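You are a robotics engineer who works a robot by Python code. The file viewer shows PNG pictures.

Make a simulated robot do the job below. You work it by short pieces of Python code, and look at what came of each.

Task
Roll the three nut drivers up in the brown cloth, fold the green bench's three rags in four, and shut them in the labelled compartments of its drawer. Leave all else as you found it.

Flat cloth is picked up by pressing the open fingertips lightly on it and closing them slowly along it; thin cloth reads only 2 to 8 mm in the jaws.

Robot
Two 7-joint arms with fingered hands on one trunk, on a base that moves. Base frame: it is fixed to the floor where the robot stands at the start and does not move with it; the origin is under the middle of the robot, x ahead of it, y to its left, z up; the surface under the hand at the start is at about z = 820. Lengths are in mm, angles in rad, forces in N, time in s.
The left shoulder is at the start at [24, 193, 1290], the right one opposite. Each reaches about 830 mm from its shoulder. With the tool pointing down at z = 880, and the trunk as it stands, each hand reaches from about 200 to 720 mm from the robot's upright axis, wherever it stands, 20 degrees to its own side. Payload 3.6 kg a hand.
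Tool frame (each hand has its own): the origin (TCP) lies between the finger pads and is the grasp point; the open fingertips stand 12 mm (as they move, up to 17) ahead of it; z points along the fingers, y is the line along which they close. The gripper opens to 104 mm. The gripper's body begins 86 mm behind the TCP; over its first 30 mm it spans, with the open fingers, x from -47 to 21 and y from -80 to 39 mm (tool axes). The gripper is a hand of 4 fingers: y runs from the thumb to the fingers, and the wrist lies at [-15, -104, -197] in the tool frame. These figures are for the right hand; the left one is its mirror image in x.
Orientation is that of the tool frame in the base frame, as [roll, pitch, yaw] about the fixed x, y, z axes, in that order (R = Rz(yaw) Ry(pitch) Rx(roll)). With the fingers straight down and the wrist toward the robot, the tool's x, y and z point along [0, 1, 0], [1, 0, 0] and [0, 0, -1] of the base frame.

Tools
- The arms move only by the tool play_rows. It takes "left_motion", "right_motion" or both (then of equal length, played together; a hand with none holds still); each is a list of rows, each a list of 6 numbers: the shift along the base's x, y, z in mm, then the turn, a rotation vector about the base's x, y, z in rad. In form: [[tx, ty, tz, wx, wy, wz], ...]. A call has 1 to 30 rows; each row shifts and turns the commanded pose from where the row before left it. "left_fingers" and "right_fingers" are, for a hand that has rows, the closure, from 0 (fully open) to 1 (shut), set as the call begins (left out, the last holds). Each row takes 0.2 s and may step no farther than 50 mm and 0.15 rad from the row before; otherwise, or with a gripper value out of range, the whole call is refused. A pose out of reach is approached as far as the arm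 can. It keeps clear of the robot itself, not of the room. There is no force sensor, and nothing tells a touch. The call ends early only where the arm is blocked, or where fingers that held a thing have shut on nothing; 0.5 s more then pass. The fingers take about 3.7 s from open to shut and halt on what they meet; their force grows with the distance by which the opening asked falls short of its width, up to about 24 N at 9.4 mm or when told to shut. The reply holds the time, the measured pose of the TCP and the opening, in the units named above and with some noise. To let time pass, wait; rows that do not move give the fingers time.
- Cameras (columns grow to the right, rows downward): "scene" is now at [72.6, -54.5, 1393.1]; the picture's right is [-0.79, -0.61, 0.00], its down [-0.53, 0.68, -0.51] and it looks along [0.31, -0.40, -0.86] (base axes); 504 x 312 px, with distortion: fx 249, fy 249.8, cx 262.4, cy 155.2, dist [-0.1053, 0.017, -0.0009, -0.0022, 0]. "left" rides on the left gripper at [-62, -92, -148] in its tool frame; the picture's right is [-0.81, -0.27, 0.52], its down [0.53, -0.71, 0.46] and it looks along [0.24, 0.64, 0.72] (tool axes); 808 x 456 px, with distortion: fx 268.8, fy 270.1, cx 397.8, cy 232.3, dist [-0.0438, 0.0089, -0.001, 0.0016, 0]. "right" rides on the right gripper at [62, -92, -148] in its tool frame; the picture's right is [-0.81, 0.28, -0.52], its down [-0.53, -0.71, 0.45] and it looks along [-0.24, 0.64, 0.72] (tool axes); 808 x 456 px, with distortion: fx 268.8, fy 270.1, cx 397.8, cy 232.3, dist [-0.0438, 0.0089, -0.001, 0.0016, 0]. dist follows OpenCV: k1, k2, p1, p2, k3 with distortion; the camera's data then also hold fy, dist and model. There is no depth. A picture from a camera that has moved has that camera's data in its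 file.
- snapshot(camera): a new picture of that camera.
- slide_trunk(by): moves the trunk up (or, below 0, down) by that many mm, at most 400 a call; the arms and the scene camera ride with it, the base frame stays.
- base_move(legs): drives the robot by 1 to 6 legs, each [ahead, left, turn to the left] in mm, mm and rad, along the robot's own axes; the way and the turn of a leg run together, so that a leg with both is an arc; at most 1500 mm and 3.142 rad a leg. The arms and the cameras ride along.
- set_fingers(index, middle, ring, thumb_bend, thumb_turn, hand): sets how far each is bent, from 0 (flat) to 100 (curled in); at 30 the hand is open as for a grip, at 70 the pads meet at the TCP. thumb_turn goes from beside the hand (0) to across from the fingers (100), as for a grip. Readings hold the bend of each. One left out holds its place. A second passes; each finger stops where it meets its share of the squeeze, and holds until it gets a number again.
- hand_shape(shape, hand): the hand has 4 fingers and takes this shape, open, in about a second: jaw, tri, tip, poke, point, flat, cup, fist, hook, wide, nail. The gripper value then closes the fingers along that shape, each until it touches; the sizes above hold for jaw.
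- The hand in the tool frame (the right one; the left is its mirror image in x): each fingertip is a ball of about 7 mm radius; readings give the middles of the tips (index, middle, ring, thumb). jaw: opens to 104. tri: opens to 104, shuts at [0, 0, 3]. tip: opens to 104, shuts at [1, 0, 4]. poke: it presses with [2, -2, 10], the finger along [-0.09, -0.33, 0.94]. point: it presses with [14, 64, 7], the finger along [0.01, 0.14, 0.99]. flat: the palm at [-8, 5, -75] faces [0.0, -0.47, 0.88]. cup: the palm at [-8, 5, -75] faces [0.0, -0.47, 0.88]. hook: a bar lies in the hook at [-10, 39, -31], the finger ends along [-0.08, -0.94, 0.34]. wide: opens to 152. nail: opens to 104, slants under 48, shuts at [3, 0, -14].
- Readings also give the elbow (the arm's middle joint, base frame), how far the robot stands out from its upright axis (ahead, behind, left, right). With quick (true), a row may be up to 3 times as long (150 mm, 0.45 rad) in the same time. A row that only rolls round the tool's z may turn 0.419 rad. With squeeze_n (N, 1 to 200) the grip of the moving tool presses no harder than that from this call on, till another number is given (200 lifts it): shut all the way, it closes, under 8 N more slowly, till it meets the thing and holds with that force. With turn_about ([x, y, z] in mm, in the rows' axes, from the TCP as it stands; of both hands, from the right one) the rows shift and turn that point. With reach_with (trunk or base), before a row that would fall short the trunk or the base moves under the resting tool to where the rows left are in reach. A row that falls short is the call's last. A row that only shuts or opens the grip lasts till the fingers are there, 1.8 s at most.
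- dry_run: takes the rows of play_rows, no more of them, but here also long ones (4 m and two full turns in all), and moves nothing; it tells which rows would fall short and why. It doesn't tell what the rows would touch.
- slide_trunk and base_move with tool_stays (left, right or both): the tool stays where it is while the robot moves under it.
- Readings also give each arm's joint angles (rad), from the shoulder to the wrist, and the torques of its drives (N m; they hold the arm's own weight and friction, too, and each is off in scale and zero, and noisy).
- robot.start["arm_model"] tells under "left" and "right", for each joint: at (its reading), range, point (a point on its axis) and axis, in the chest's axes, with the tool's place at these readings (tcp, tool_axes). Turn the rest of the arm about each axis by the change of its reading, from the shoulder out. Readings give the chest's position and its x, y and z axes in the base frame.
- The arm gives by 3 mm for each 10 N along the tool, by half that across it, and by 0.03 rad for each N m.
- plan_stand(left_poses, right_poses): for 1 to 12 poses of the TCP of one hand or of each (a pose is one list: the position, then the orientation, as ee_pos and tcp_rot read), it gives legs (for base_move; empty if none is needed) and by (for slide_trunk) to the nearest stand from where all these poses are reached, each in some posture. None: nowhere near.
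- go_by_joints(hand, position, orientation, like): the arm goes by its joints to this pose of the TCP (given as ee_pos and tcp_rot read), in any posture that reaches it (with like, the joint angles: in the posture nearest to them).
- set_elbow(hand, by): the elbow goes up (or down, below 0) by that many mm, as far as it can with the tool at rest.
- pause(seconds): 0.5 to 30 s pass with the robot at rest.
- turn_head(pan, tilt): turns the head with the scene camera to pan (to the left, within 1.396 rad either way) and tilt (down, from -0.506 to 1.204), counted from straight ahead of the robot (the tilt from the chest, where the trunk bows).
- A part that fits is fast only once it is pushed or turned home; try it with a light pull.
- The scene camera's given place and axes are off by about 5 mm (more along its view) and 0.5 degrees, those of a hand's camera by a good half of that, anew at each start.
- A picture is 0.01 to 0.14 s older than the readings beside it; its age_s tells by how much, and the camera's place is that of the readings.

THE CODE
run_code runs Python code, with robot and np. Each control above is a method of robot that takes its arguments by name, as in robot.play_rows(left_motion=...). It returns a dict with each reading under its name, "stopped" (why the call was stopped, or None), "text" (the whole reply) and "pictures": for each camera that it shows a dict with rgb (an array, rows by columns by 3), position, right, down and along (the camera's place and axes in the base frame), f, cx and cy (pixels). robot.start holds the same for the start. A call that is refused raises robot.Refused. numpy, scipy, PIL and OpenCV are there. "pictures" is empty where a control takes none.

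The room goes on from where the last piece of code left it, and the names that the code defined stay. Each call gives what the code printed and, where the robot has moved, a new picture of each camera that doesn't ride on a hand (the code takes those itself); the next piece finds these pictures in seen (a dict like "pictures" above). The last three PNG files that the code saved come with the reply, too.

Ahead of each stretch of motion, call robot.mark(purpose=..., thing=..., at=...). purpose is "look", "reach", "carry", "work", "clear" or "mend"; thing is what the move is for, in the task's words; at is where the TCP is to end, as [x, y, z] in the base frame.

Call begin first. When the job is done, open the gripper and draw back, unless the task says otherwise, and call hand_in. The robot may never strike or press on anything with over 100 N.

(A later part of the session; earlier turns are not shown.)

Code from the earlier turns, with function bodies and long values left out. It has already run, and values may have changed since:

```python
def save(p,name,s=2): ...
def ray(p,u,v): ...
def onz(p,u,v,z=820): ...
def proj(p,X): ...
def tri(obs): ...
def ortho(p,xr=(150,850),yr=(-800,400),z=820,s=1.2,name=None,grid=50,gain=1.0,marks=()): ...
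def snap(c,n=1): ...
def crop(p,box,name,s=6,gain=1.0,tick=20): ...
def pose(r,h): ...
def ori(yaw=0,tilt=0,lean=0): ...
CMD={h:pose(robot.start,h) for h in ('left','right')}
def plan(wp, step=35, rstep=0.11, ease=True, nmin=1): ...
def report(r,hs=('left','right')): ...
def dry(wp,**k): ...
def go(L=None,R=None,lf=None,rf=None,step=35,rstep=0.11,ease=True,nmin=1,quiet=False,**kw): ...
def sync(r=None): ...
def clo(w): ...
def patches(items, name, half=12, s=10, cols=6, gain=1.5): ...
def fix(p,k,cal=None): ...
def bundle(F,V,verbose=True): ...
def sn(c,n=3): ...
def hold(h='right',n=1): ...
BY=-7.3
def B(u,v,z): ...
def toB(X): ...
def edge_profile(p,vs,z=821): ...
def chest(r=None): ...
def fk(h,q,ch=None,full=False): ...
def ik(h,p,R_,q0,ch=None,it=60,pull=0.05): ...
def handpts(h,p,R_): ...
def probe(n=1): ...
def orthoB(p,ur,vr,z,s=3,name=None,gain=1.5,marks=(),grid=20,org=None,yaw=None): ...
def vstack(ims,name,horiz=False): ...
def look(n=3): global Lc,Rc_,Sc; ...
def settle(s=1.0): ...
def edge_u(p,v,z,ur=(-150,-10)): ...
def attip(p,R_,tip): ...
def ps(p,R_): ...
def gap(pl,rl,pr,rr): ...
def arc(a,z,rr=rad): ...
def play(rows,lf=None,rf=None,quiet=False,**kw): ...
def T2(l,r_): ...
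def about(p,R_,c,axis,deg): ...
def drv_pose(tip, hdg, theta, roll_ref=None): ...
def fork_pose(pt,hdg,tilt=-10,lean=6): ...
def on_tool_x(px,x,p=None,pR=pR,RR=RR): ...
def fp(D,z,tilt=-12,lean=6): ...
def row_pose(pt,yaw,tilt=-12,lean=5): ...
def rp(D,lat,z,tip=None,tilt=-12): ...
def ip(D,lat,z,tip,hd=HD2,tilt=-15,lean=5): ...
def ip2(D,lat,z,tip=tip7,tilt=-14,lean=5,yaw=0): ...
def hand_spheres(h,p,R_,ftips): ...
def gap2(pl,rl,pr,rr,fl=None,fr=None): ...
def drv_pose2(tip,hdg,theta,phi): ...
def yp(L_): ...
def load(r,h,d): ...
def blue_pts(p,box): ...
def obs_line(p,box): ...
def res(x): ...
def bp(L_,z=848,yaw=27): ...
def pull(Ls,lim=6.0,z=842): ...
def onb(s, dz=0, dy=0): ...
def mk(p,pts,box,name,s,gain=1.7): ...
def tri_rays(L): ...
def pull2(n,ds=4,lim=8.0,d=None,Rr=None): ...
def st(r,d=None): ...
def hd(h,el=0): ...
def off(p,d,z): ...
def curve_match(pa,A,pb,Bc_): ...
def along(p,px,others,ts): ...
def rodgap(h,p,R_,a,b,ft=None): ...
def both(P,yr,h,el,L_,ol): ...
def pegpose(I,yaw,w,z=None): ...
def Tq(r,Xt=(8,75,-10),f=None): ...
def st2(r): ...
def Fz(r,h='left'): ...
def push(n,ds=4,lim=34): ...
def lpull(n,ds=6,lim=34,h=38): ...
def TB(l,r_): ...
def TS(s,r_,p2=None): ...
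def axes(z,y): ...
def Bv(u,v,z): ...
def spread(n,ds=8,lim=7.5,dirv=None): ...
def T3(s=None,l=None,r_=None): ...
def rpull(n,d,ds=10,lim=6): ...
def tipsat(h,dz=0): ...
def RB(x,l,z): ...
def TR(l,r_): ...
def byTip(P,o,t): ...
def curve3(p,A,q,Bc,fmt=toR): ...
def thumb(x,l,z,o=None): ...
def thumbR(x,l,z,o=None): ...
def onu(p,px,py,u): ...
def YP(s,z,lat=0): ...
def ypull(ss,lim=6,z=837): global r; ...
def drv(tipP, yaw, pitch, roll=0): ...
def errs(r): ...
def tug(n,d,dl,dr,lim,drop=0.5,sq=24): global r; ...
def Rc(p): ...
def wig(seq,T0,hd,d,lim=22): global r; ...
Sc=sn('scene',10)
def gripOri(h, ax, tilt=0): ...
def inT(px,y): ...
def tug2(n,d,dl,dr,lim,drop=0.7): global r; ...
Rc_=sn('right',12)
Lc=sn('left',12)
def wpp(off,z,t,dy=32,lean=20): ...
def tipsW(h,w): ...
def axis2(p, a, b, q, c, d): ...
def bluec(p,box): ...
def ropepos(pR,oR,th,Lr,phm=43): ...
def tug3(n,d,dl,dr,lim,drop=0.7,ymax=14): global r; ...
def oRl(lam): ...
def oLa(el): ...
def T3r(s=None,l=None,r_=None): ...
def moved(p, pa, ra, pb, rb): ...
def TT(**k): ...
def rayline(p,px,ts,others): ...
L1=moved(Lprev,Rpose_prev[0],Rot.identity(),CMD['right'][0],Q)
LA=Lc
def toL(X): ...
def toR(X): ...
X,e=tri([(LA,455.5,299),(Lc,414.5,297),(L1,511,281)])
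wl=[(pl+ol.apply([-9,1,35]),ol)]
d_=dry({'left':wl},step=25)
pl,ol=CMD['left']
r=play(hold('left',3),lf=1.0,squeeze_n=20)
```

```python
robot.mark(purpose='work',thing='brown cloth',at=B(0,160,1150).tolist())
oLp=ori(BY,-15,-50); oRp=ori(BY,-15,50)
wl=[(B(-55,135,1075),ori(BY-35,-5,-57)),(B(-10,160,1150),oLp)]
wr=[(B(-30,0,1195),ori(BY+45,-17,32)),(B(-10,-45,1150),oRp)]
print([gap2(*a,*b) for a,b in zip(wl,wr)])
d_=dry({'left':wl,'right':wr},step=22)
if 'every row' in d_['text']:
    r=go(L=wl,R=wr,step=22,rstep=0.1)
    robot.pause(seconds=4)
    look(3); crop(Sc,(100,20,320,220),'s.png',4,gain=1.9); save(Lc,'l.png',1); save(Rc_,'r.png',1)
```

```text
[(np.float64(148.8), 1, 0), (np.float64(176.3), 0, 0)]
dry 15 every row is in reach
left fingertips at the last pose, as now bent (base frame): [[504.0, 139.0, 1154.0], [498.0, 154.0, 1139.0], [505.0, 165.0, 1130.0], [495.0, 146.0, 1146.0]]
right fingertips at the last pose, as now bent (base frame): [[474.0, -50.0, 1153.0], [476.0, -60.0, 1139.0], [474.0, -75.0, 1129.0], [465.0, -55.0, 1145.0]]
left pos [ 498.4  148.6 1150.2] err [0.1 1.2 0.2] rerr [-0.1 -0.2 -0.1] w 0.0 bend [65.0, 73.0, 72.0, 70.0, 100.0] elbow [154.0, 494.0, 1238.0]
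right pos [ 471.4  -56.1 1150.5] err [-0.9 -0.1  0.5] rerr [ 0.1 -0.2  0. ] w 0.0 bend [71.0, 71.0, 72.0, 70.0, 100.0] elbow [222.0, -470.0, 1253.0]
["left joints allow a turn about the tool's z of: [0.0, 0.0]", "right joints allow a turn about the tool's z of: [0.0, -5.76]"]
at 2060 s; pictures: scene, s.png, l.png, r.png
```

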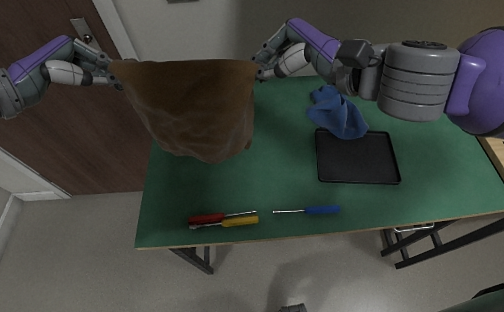

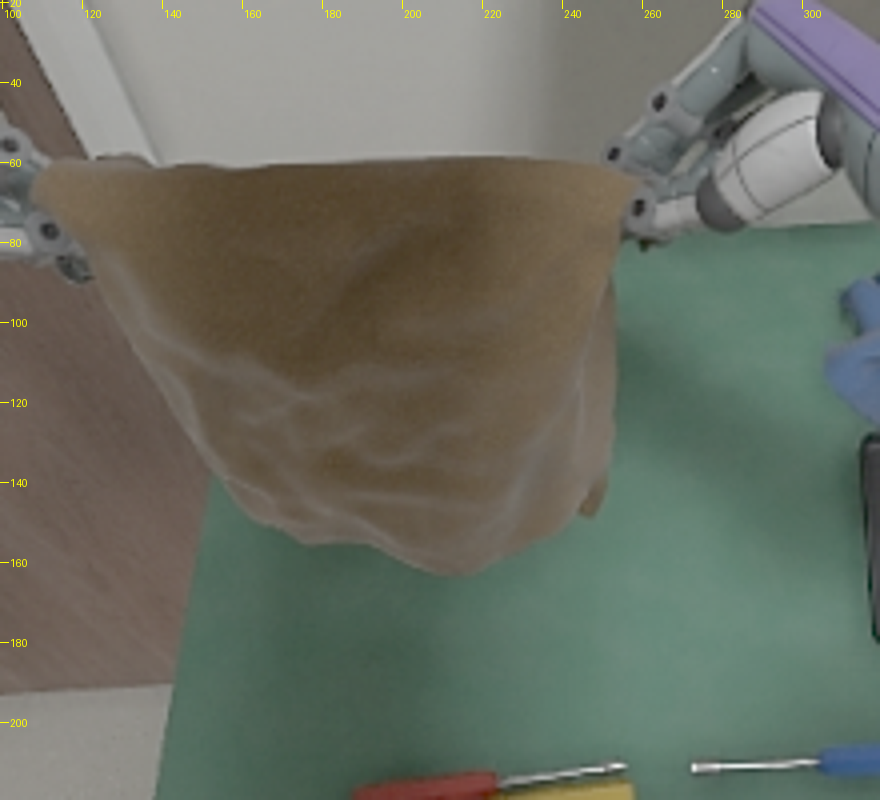

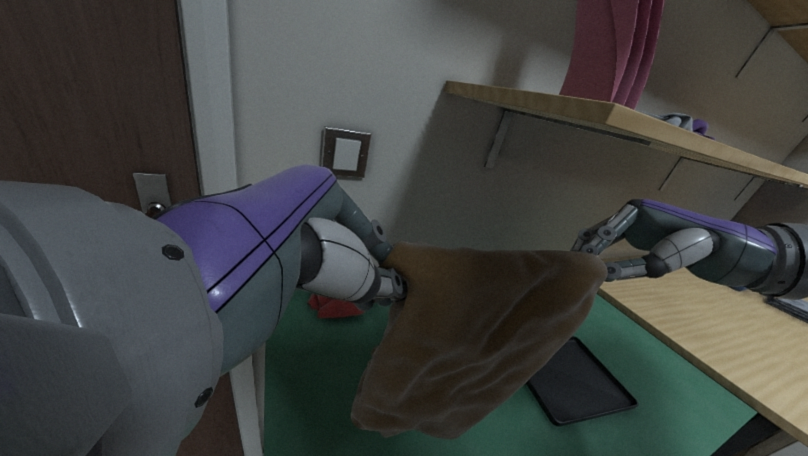

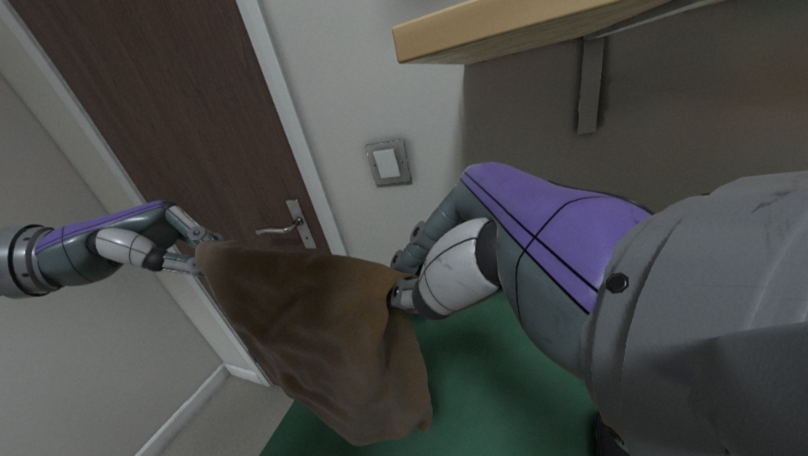

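```python
crop(Lc,(330,220,630,450),'l.png',3,gain=2.2); crop(Rc_,(170,220,470,456),'r.png',3,gain=2.2)
print(T3((212,163),(455,438),(358,445)))
print(T3((247,148),None,(425,431)))
print(T3((162,149),(355,420),None))
print(T3((176,155),(385,437),None))
```

```text
(array([-43.,  49., 933.]), array([5.3, 1.5, 4.2]), 246)
(array([ -8., -24., 932.]), array([1.4, 1.4]), 285)
(array([ -7., 162., 954.]), array([3.6, 3.6]), 196)
(array([-24., 131., 947.]), array([0.2, 0.2]), 206)
at 2060 s; pictures: l.png, r.png
```

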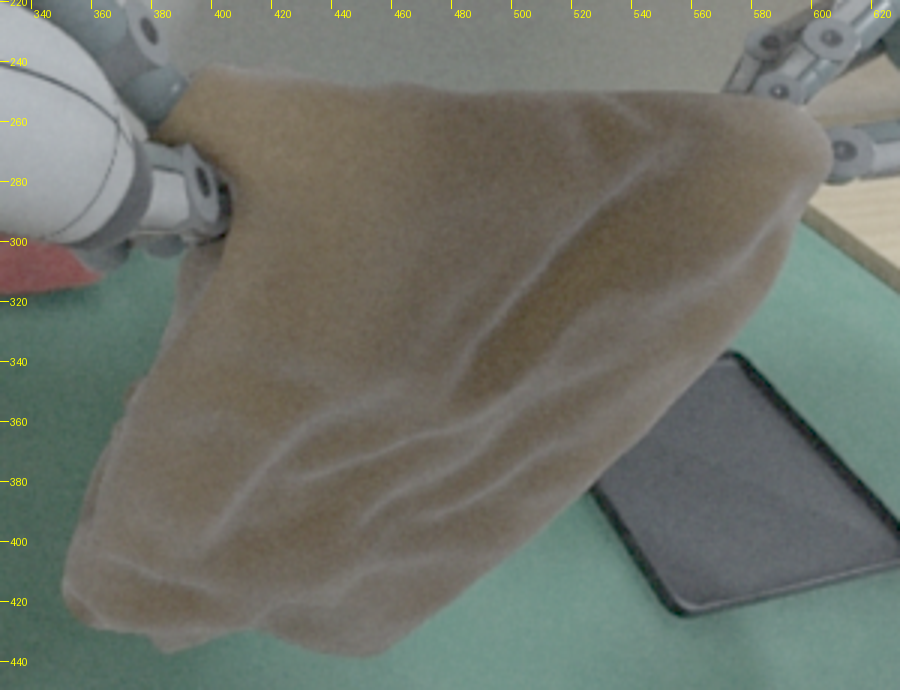

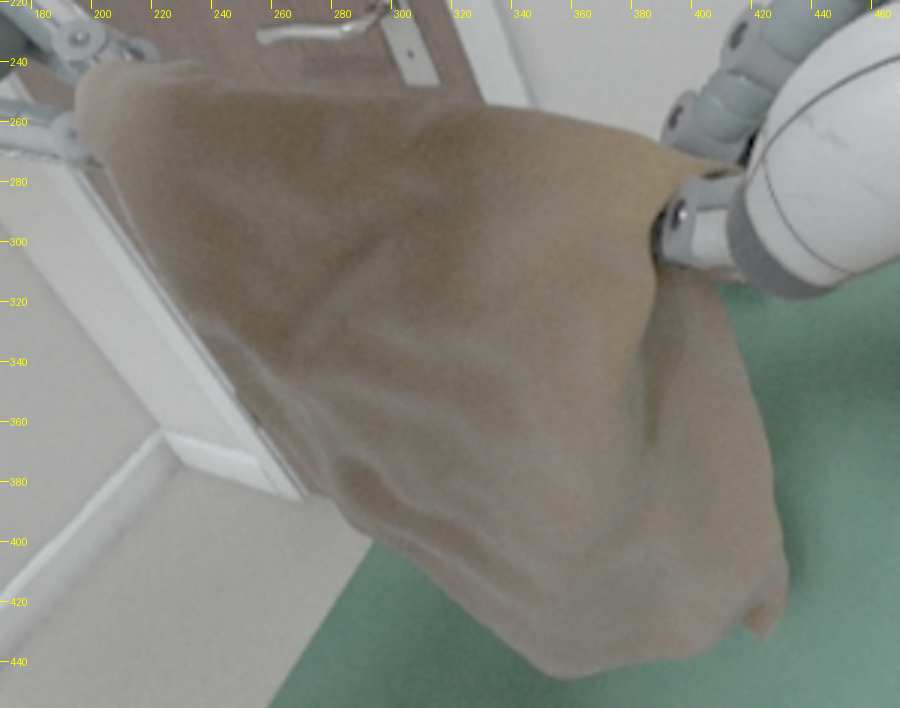

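```python
r=go(L=[(B(-10,170,1150),oLp)],R=[(B(-10,-55,1150),oRp)],step=8,quiet=True)
r=spread(4,ds=10,lim=3.5)
robot.pause(seconds=1)
look(3); crop(Sc,(80,20,320,220),'s.png',4,gain=1.9); crop(Lc,(330,220,660,456),'l.png',3,gain=2.2); crop(Rc_,(140,220,470,456),'r.png',3,gain=2.2)
```

```text
D 235.8 err -0.8 [65.0, 73.0, 72.0, 70.0] [71.0, 71.0, 72.0, 70.0] None
D 245.6 err -0.6 [65.0, 73.0, 72.0, 70.0] [71.0, 71.0, 72.0, 70.0] None
D 255.0 err 0.0 [65.0, 73.0, 72.0, 70.0] [70.0, 71.0, 72.0, 70.0] None
D 264.8 err 0.2 [65.0, 73.0, 72.0, 70.0] [70.0, 71.0, 72.0, 70.0] None
at 2066 s; pictures: scene, s.png, l.png, r.png
```

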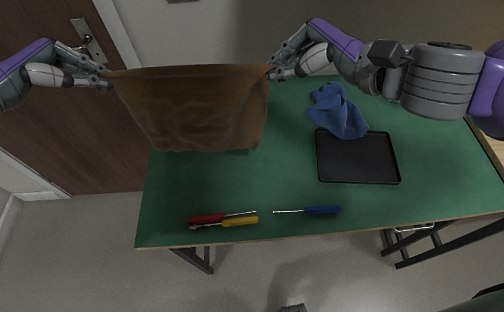

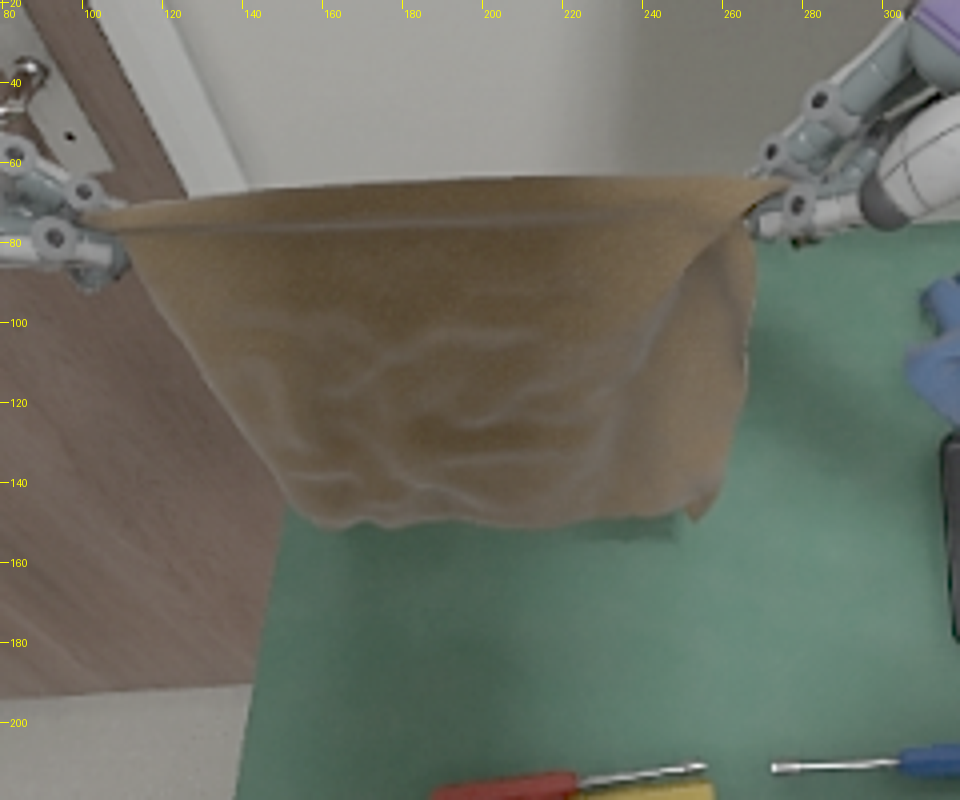

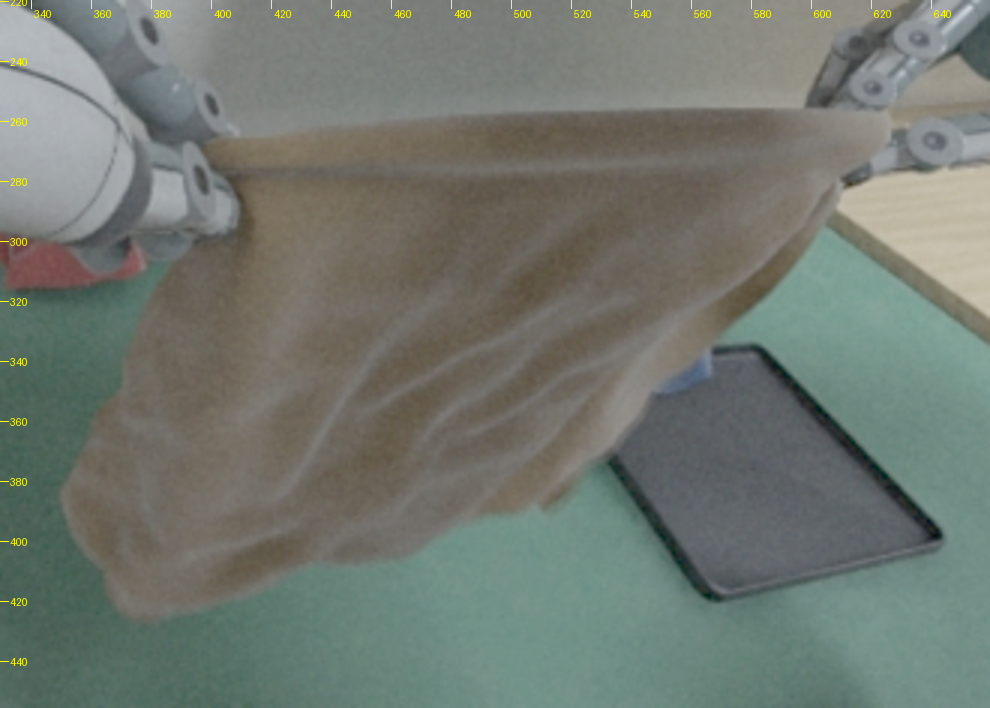

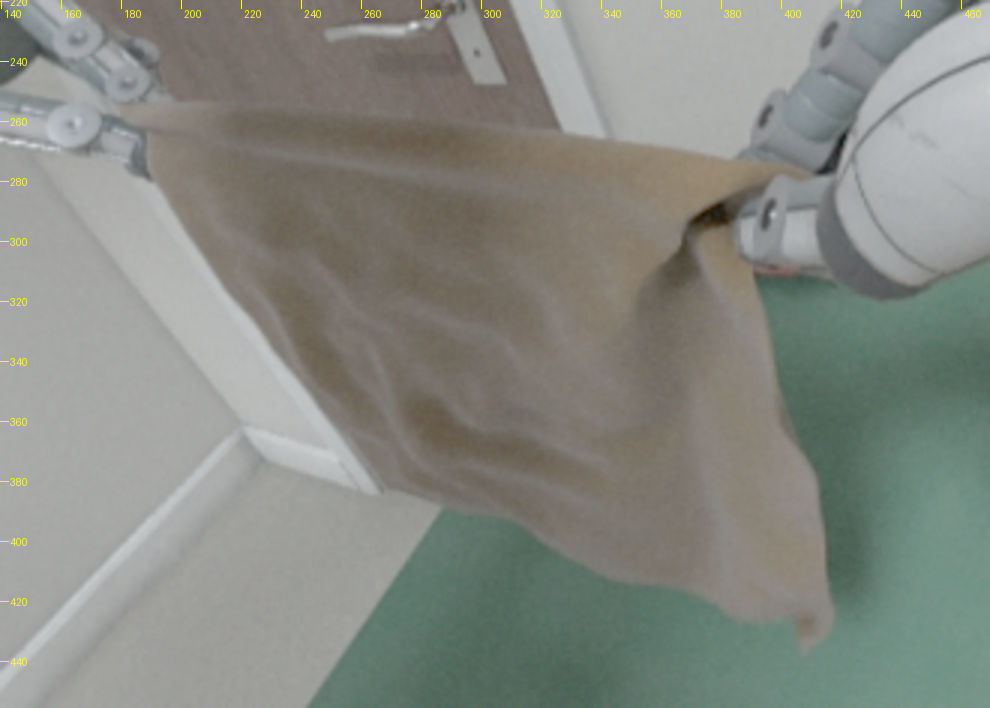

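```python
robot.mark(purpose='work',thing='brown cloth',at=B(-55,183,850).tolist())
def both(u,z,tl,ln,vl=183,vr=-73,yl=0):
    return (B(u,vl,z),ori(BY+yl,tl,-ln)),(B(u,vr,z),ori(BY-yl,tl,ln))
path=[both(80,1095,-28,45),both(225,1062,-42,38),both(222,1028,-42,38),both(165,1003,-38,36)]
path2=[both(60,935,-30,33),both(-52,852,-22,30)]
d_=dry({'left':[p[0] for p in path+path2],'right':[p[1] for p in path+path2]},step=25)
for p in path:
    print(toB(p[1][0]+p[1][1].apply([62,-92,-148])).round(),toB(p[1][0]+p[1][1].apply([-15,-104,-197])).round(),toB(p[1][0]+p[1][1].apply([20,74,-60])).round())
```

```text
dry 29 every row is in reach
left fingertips at the last pose, as now bent (base frame): [[465.0, 167.0, 853.0], [460.0, 185.0, 844.0], [467.0, 199.0, 840.0], [458.0, 176.0, 848.0]]
right fingertips at the last pose, as now bent (base frame): [[430.0, -72.0, 852.0], [431.0, -86.0, 843.0], [428.0, -104.0, 839.0], [421.0, -78.0, 846.0]]
[ -71. -134. 1183.] [ -72. -223. 1160.] [ 119. -101. 1180.]
[  53. -115. 1115.] [  50. -206. 1101.] [ 240.  -94. 1156.]
[  50. -115. 1081.] [  47. -206. 1067.] [ 237.  -94. 1122.]
[  -4. -110. 1069.] [ -10. -201. 1058.] [ 186.  -92. 1096.]
at 2066 s; pictures: scene
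```

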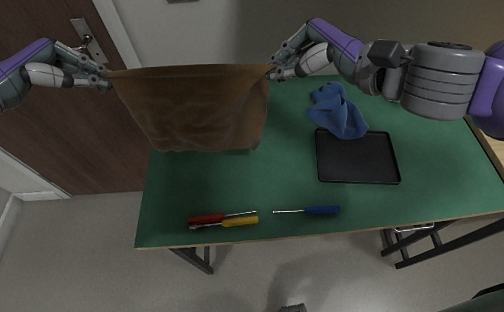

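```python
r=go(L=[p[0] for p in path[:2]],R=[p[1] for p in path[:2]],step=22,quiet=True)
robot.pause(seconds=1.5)
look(2); crop(Sc,(130,20,300,170),'a.png',5,gain=1.9)
r=go(L=[p[0] for p in path[2:]],R=[p[1] for p in path[2:]],step=14)
look(2); crop(Sc,(130,20,300,170),'s.png',5,gain=1.9); save(Lc,'l.png',1)
```

```text
left pos [ 674.   149.  1002.1] err [-0.8  1.  -0.9] rerr [ 0.2 -0.4 -0.1] w 0.0 bend [65.0, 73.0, 72.0, 70.0, 100.0] elbow [236.0, 366.0, 1077.0]
right pos [ 641.9 -107.1 1002.3] err [-0.4 -1.1 -0.7] rerr [-0.  -0.4 -0.1] w 0.0 bend [70.0, 71.0, 72.0, 70.0, 100.0] elbow [261.0, -409.0, 1149.0]
["left joints allow a turn about the tool's z of: [1.047, 0.0]", "right joints allow a turn about the tool's z of: [3.142, -0.349]"]
at 2075 s; pictures: scene, a.png, s.png, l.png
```

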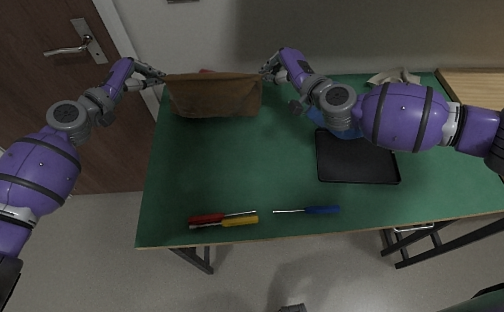

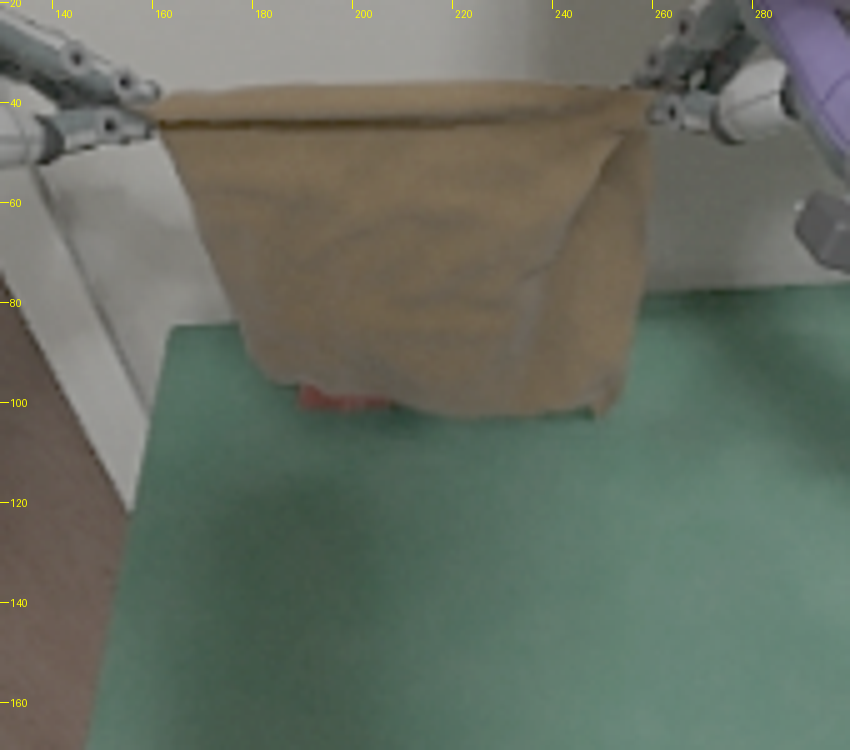

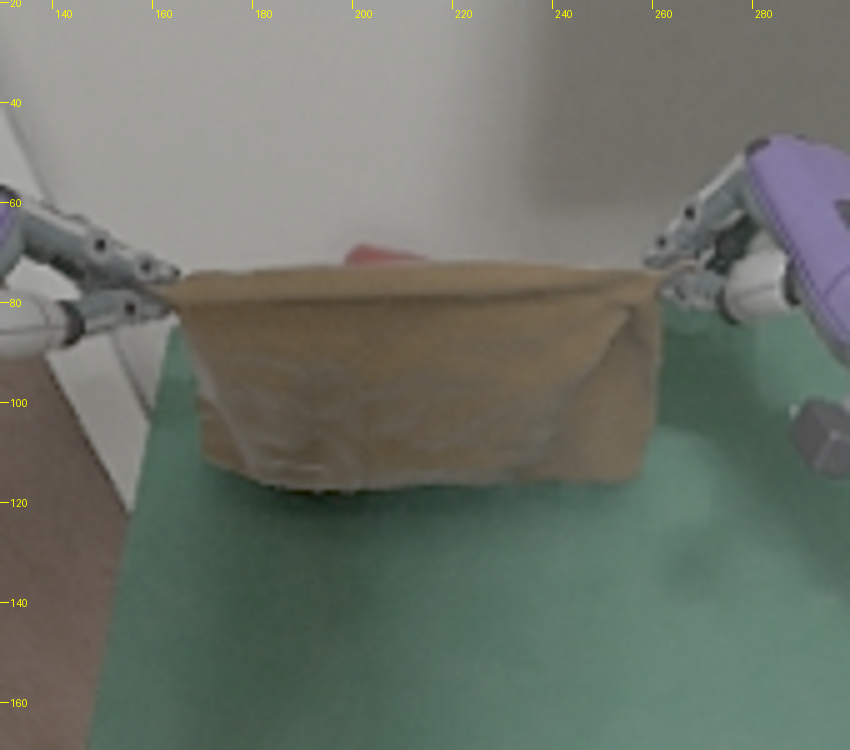

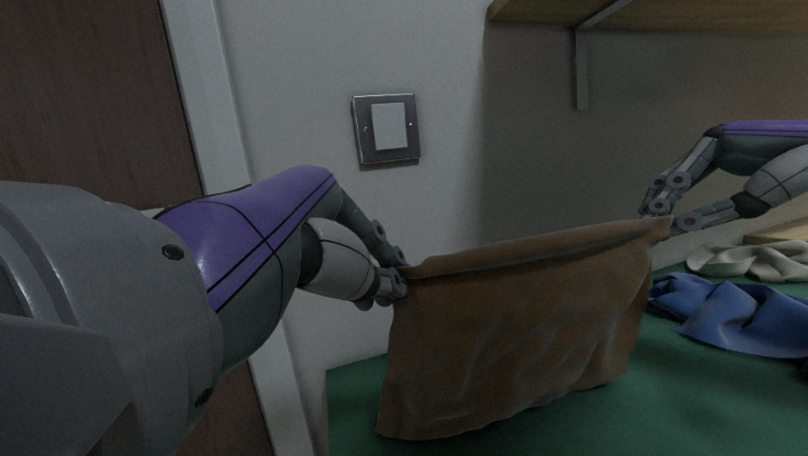

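```python
r=go(L=[p[0] for p in path2],R=[p[1] for p in path2],step=18)
look(3); orthoB(Sc,(-190,300),(-240,270),823,2,'s.png'); save(Lc,'l.png',1); save(Rc_,'r.png',1)
```

```text
left pos [458.9 177.  852.4] err [-0.7  1.5  0.4] rerr [ 0.1 -0.1 -0.2] w 0.0 bend [65.0, 73.0, 72.0, 70.0, 100.0] elbow [133.0, 459.0, 1130.0]
right pos [426.5 -78.5 851.9] err [-0.5 -0.1 -0.1] rerr [ 0.1 -0.2  0.2] w 0.0 bend [70.0, 71.0, 72.0, 70.0, 100.0] elbow [187.0, -418.0, 1096.0]
["left joints allow a turn about the tool's z of: [0.0, 0.0]", "right joints allow a turn about the tool's z of: [2.443, -2.269]"]
at 2080 s; pictures: scene, s.png, l.png, r.png
```

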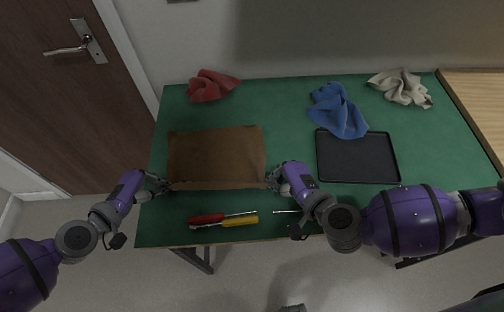

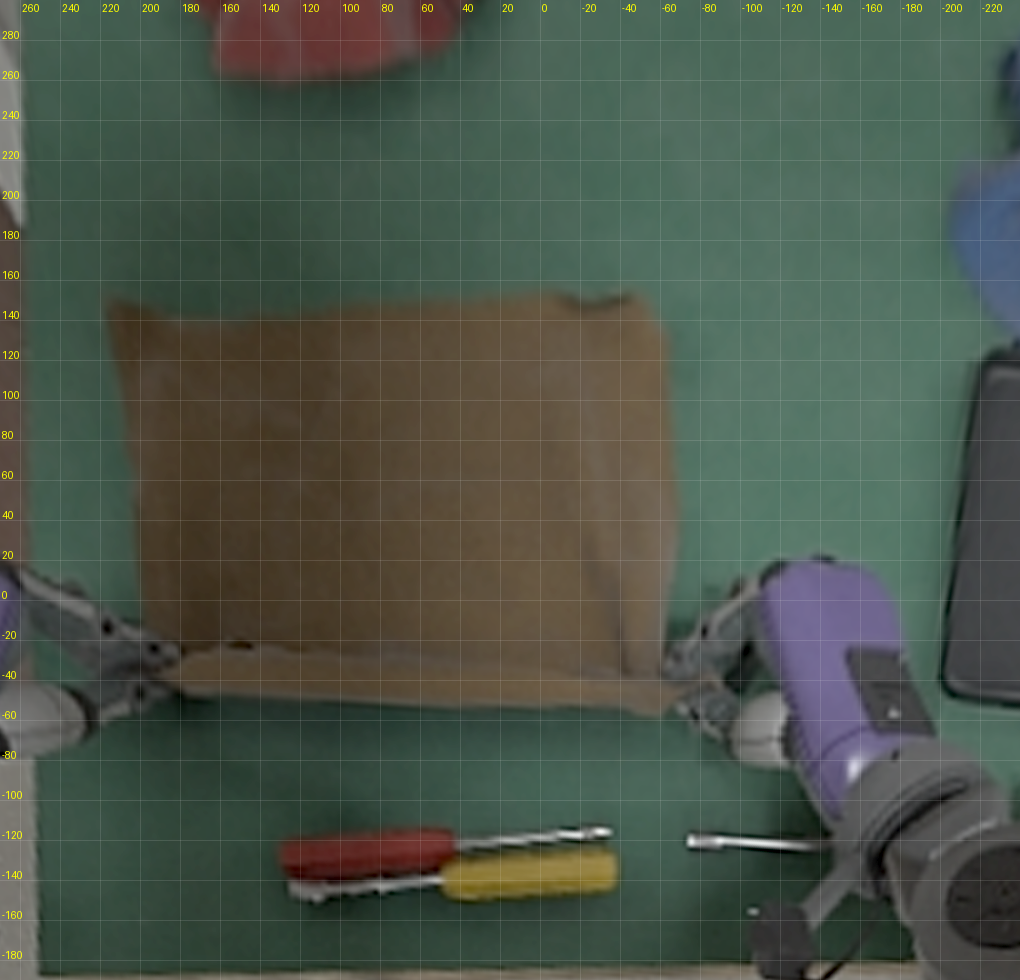

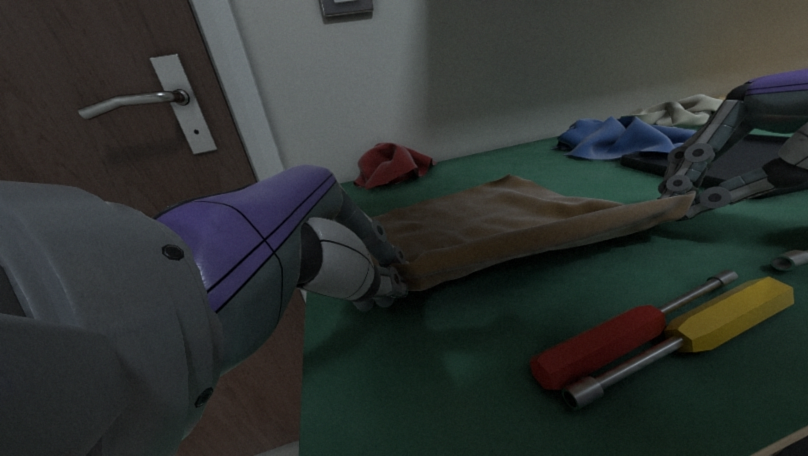

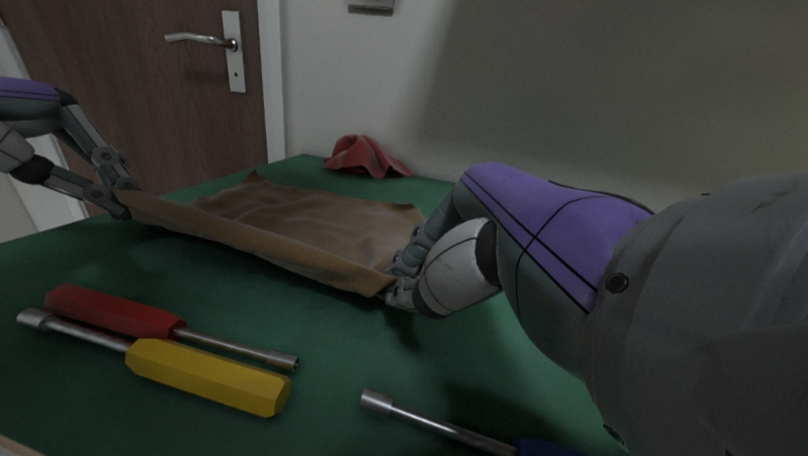

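```python
look(6)
crop(Lc,(360,160,720,310),'l.png',3,gain=2.2); crop(Rc_,(100,160,440,320),'r.png',3,gain=2.2); crop(Sc,(150,115,285,205),'s.png',8,gain=1.9)
print(T3((168,131),None,(254,171)), T3((259,125),(511,176),(415,205)))
```

```text
(array([139., 208., 834.]), array([2., 2.]), 194) (array([145., -51., 833.]), array([6.9, 3.9, 3.5]), 307)
at 2086 s; pictures: l.png, r.png, s.png
```

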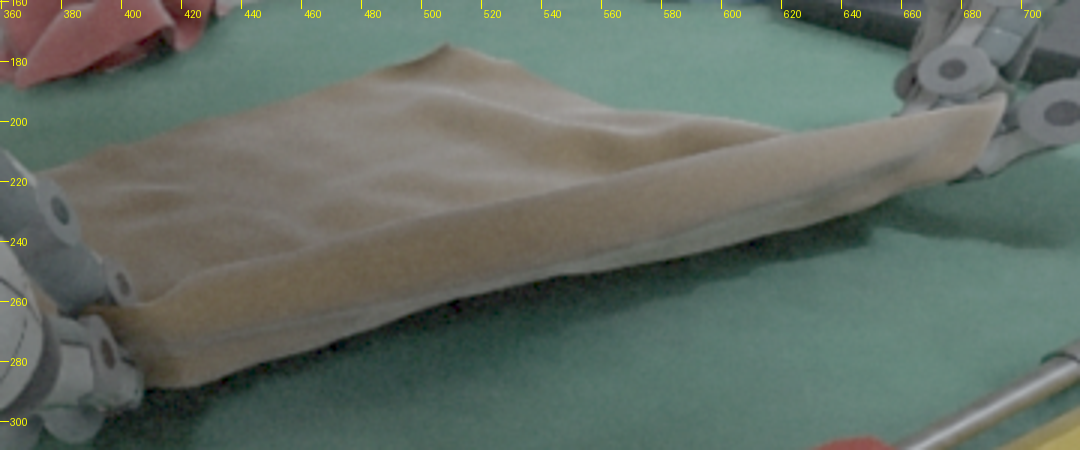

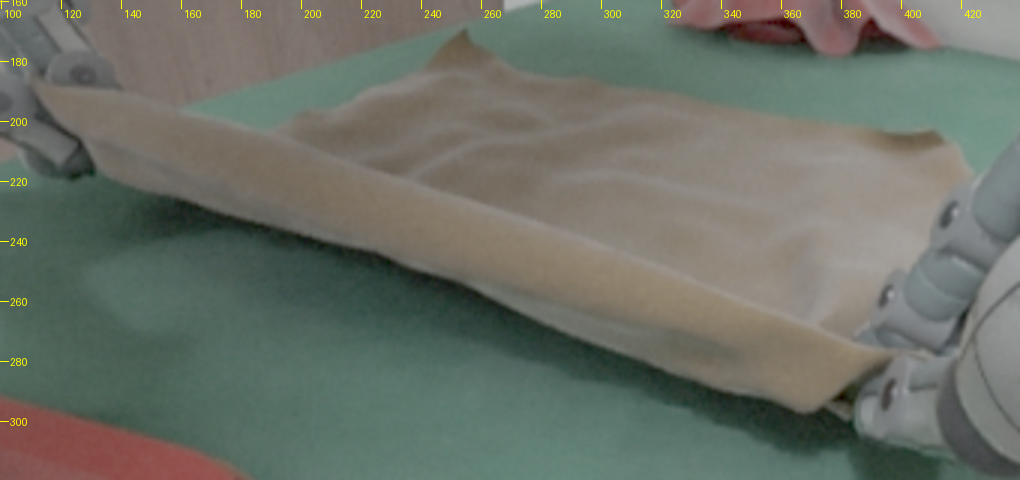

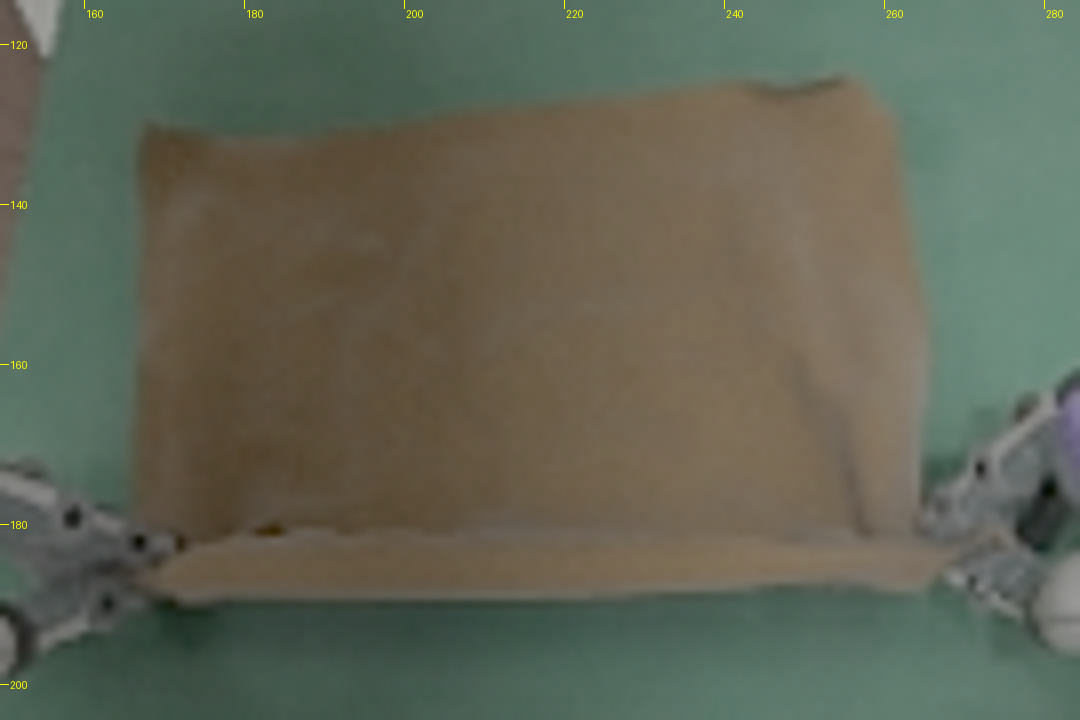

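```python
robot.mark(purpose='clear',thing='brown cloth',at=B(-75,-110,880).tolist())
oLk=ori(BY-12,-18,-32)
wl=[(B(-58,184,846),oLk)]; wr=[(B(-60,-70,840),ori(BY,-15,18))]
wr2=[(B(-66,-92,846),ori(BY,-12,14)),(B(-105,-165,885),ori(BY,-2,2))]
d_=dry({'left':wl+[wl[0]]*2,'right':wr+wr2},step=25)
if 'every row' in d_['text']:
    r=go(L=wl,R=wr,step=10,quiet=True)
    r=play(hold('right',1),rf=clo(30),quiet=True)
    r=go(R=wr2,step=25,rf=clo(40))
    look(3); orthoB(Sc,(-190,200),(-260,260),825,2,'s.png'); crop(Rc_,(100,100,500,380),'r.png',2,gain=2.0); crop(Lc,(360,160,720,340),'l.png',3,gain=2.2)
```

```text
dry 8 every row is in reach
left fingertips at the last pose, as now bent (base frame): [[457.0, 167.0, 848.0], [454.0, 187.0, 838.0], [464.0, 199.0, 832.0], [453.0, 178.0, 843.0]]
right fingertips at the last pose, as now bent (base frame): [[365.0, -158.0, 881.0], [362.0, -175.0, 880.0], [358.0, -191.0, 884.0], [355.0, -165.0, 882.0]]
right pos [ 361.7 -163.5  885.1] err [-1.1 -0.6  0.1] rerr [-0.  -0.3  0.3] w 39.8 bend [55.0, 55.0, 55.0, 55.0, 100.0] elbow [200.0, -448.0, 1150.0]
["right joints allow a turn about the tool's z of: [0.698, -1.222]"]
at 2091 s; pictures: scene, s.png, r.png, l.png
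```

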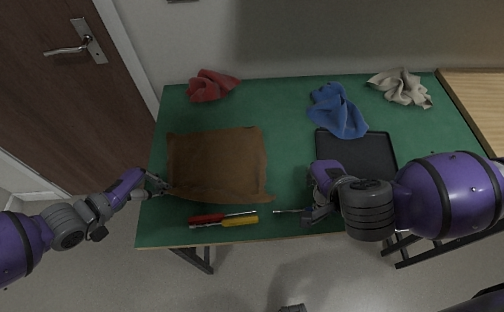

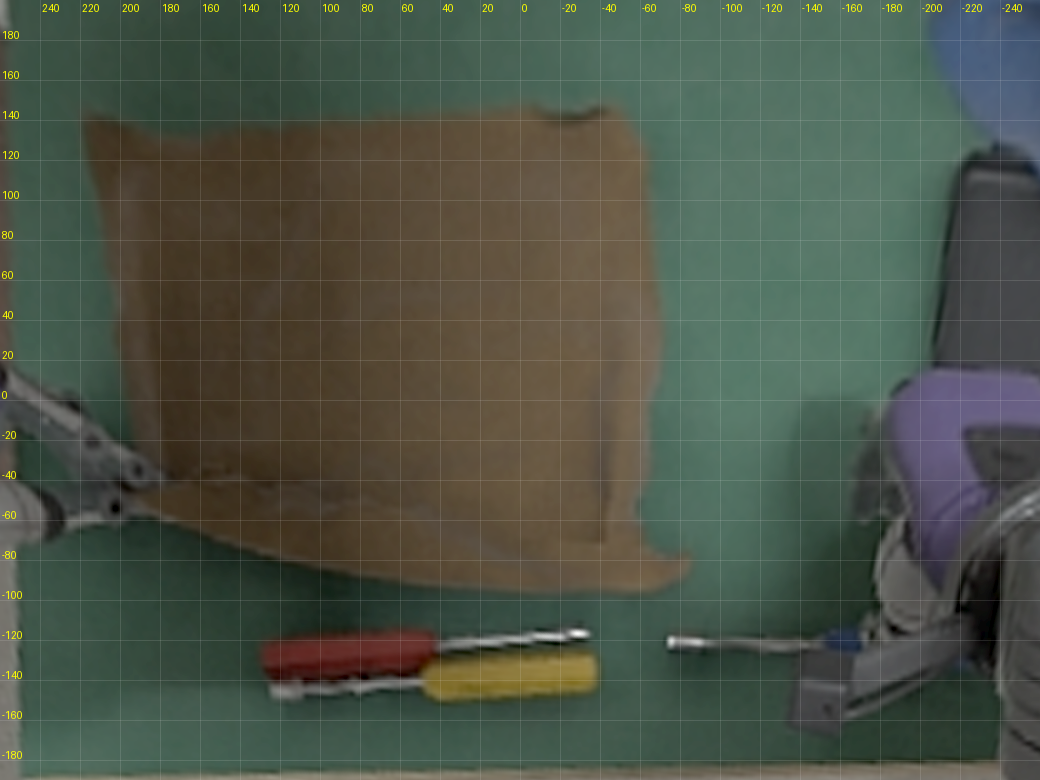

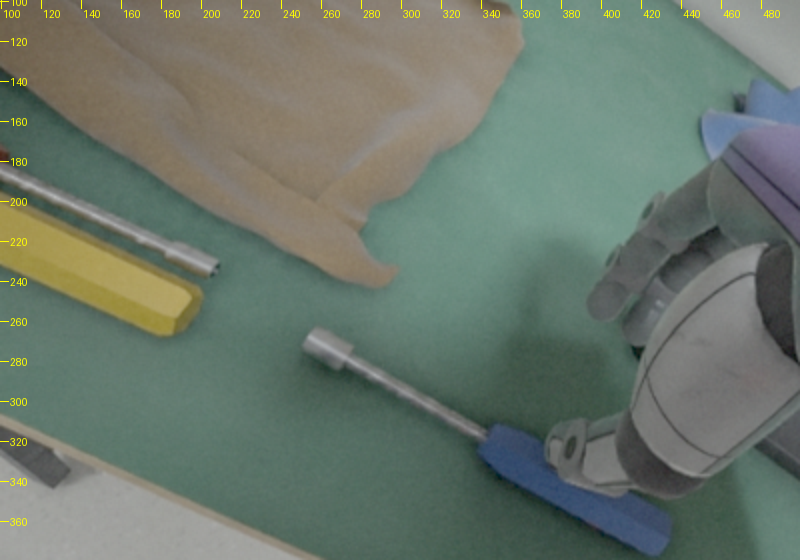

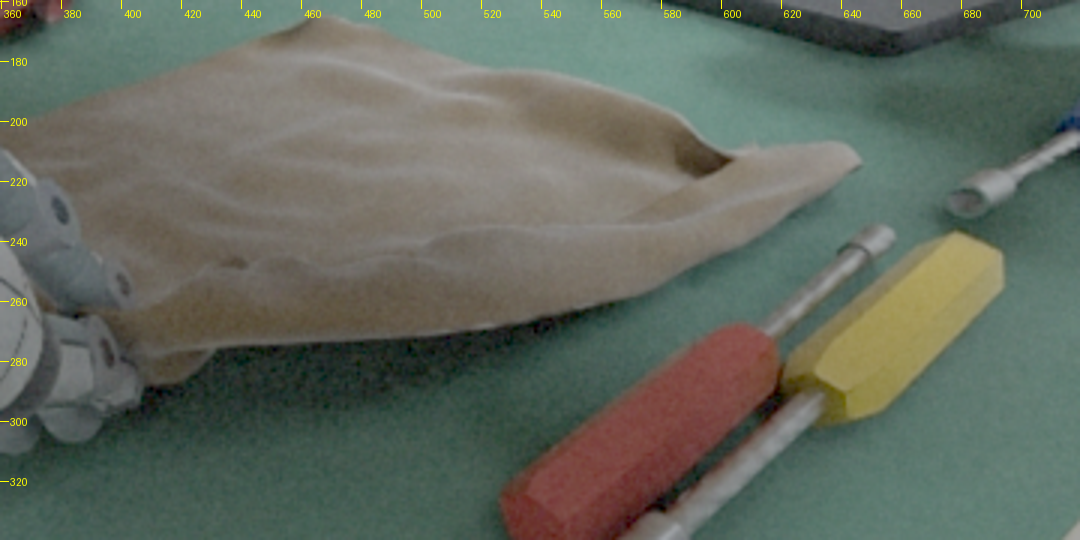

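```python
nk=toB(onz(Rc_,342,318,828.5)); tp=toB(onz(Rc_,254,268,826)); bt=toB(onz(Rc_,428,365,829))
print(nk.round(),tp.round(),bt.round())
a=(bt-tp)[:2]; a/=np.linalg.norm(a); hdg=np.degrees(np.arctan2(-a[1],-a[0])); print(hdg)
g=nk[:2]+34*a
oG=ori(BY+hdg-90,0,0)
wr=[(B(g[0],g[1],862),oG),(B(g[0],g[1],832),oG)]
robot.mark(purpose='reach',thing='blue nut driver',at=wr[-1][0].tolist())
d_=dry({'right':wr},step=20)
if 'every row' in d_['text']:
    r=go(R=wr,step=20,rf=clo(38))
    look(2); crop(Rc_,(200,130,500,380),'r.png',3,gain=2.0)
```

```text
[-124. -150.  828.] [-121.  -74.  826.] [-127. -234.  829.]
87.9231577280876
dry 4 every row is in reach
right fingertips at the last pose, as now bent (base frame): [[367.0, -178.0, 828.0], [365.0, -195.0, 828.0], [362.0, -211.0, 832.0], [312.0, -175.0, 829.0]]
right pos [ 340.3 -179.8  832.4] err [ 0.  -0.7  0.4] rerr [ 0.2 -0.2  0.3] w 39.2 bend [55.0, 56.0, 55.0, 54.0, 100.0] elbow [187.0, -444.0, 1133.0]
["right joints allow a turn about the tool's z of: [0.873, -1.396]"]
at 2093 s; pictures: scene, r.png
```

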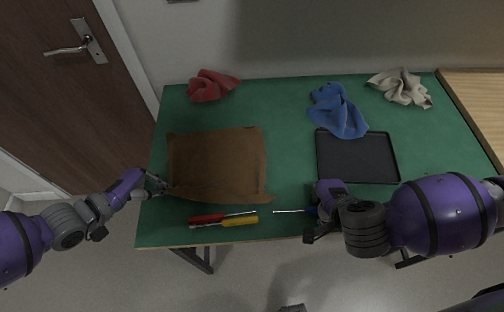

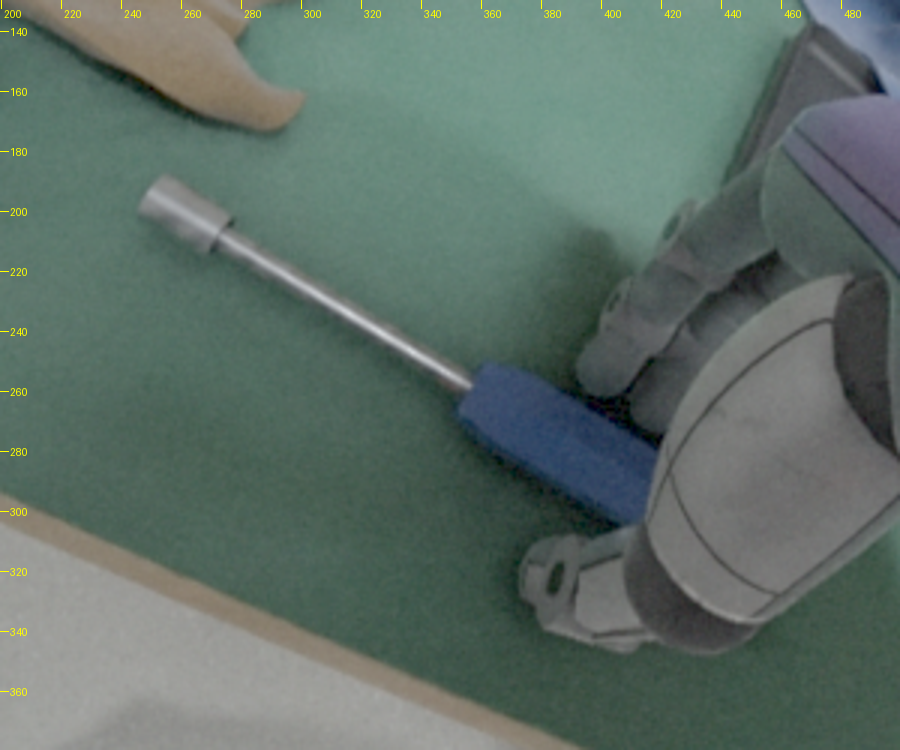

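```python
r=play(hold('right',1),rf=1.0,squeeze_n=12,quiet=True)
r=play(hold('right',1),rf=1.0,squeeze_n=12)
oP=ori(BY+1,0,0)
wr=[(B(g[0]+4,g[1]+4,868),oG),(B(-40,-40,885),oP),(B(-5,35,866),oP),(B(-5,36,850),oP)]
robot.mark(purpose='carry',thing='blue nut driver',at=B(-5,36,836).tolist())
print([gap2(*CMD['left'],*w) for w in wr])
d_=dry({'right':wr},step=30)
if 'every row' in d_['text'] and r['right_gripper_width']>7:
    r=go(R=wr,step=30)
    look(2); crop(Rc_,(150,100,500,380),'r.png',3,gain=2.0); crop(Lc,(360,160,720,340),'l.png',3,gain=2.2); orthoB(Sc,(-190,200),(-200,260),835,2,'s.png')
```

```text
right pos [ 339.3 -179.5  832.2] err [-1.  -0.4  0.2] rerr [ 0.2 -0.2  0.3] w 14.8 bend [65.0, 67.0, 69.0, 63.0, 100.0] elbow [186.0, -444.0, 1133.0]
["right joints allow a turn about the tool's z of: [0.873, -1.396]"]
[(np.float64(312.3), 28, 28), (np.float64(188.8), 28, 28), (np.float64(124.9), 15, 28), (np.float64(116.4), 15, 28)]
dry 12 every row is in reach
right fingertips at the last pose, as now bent (base frame): [[502.0, 26.0, 846.0], [497.0, 11.0, 846.0], [493.0, -6.0, 850.0], [471.0, 26.0, 847.0]]
right pos [487.8  23.5 849.8] err [ 0.3 -0.2 -0.2] rerr [-0.1  0.  -0.1] w 14.3 bend [65.0, 67.0, 69.0, 63.0, 100.0] elbow [315.0, -258.0, 1088.0]
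["right joints allow a turn about the tool's z of: [2.094, -1.222]"]
at 2100 s; pictures: scene, r.png, l.png, s.png
```

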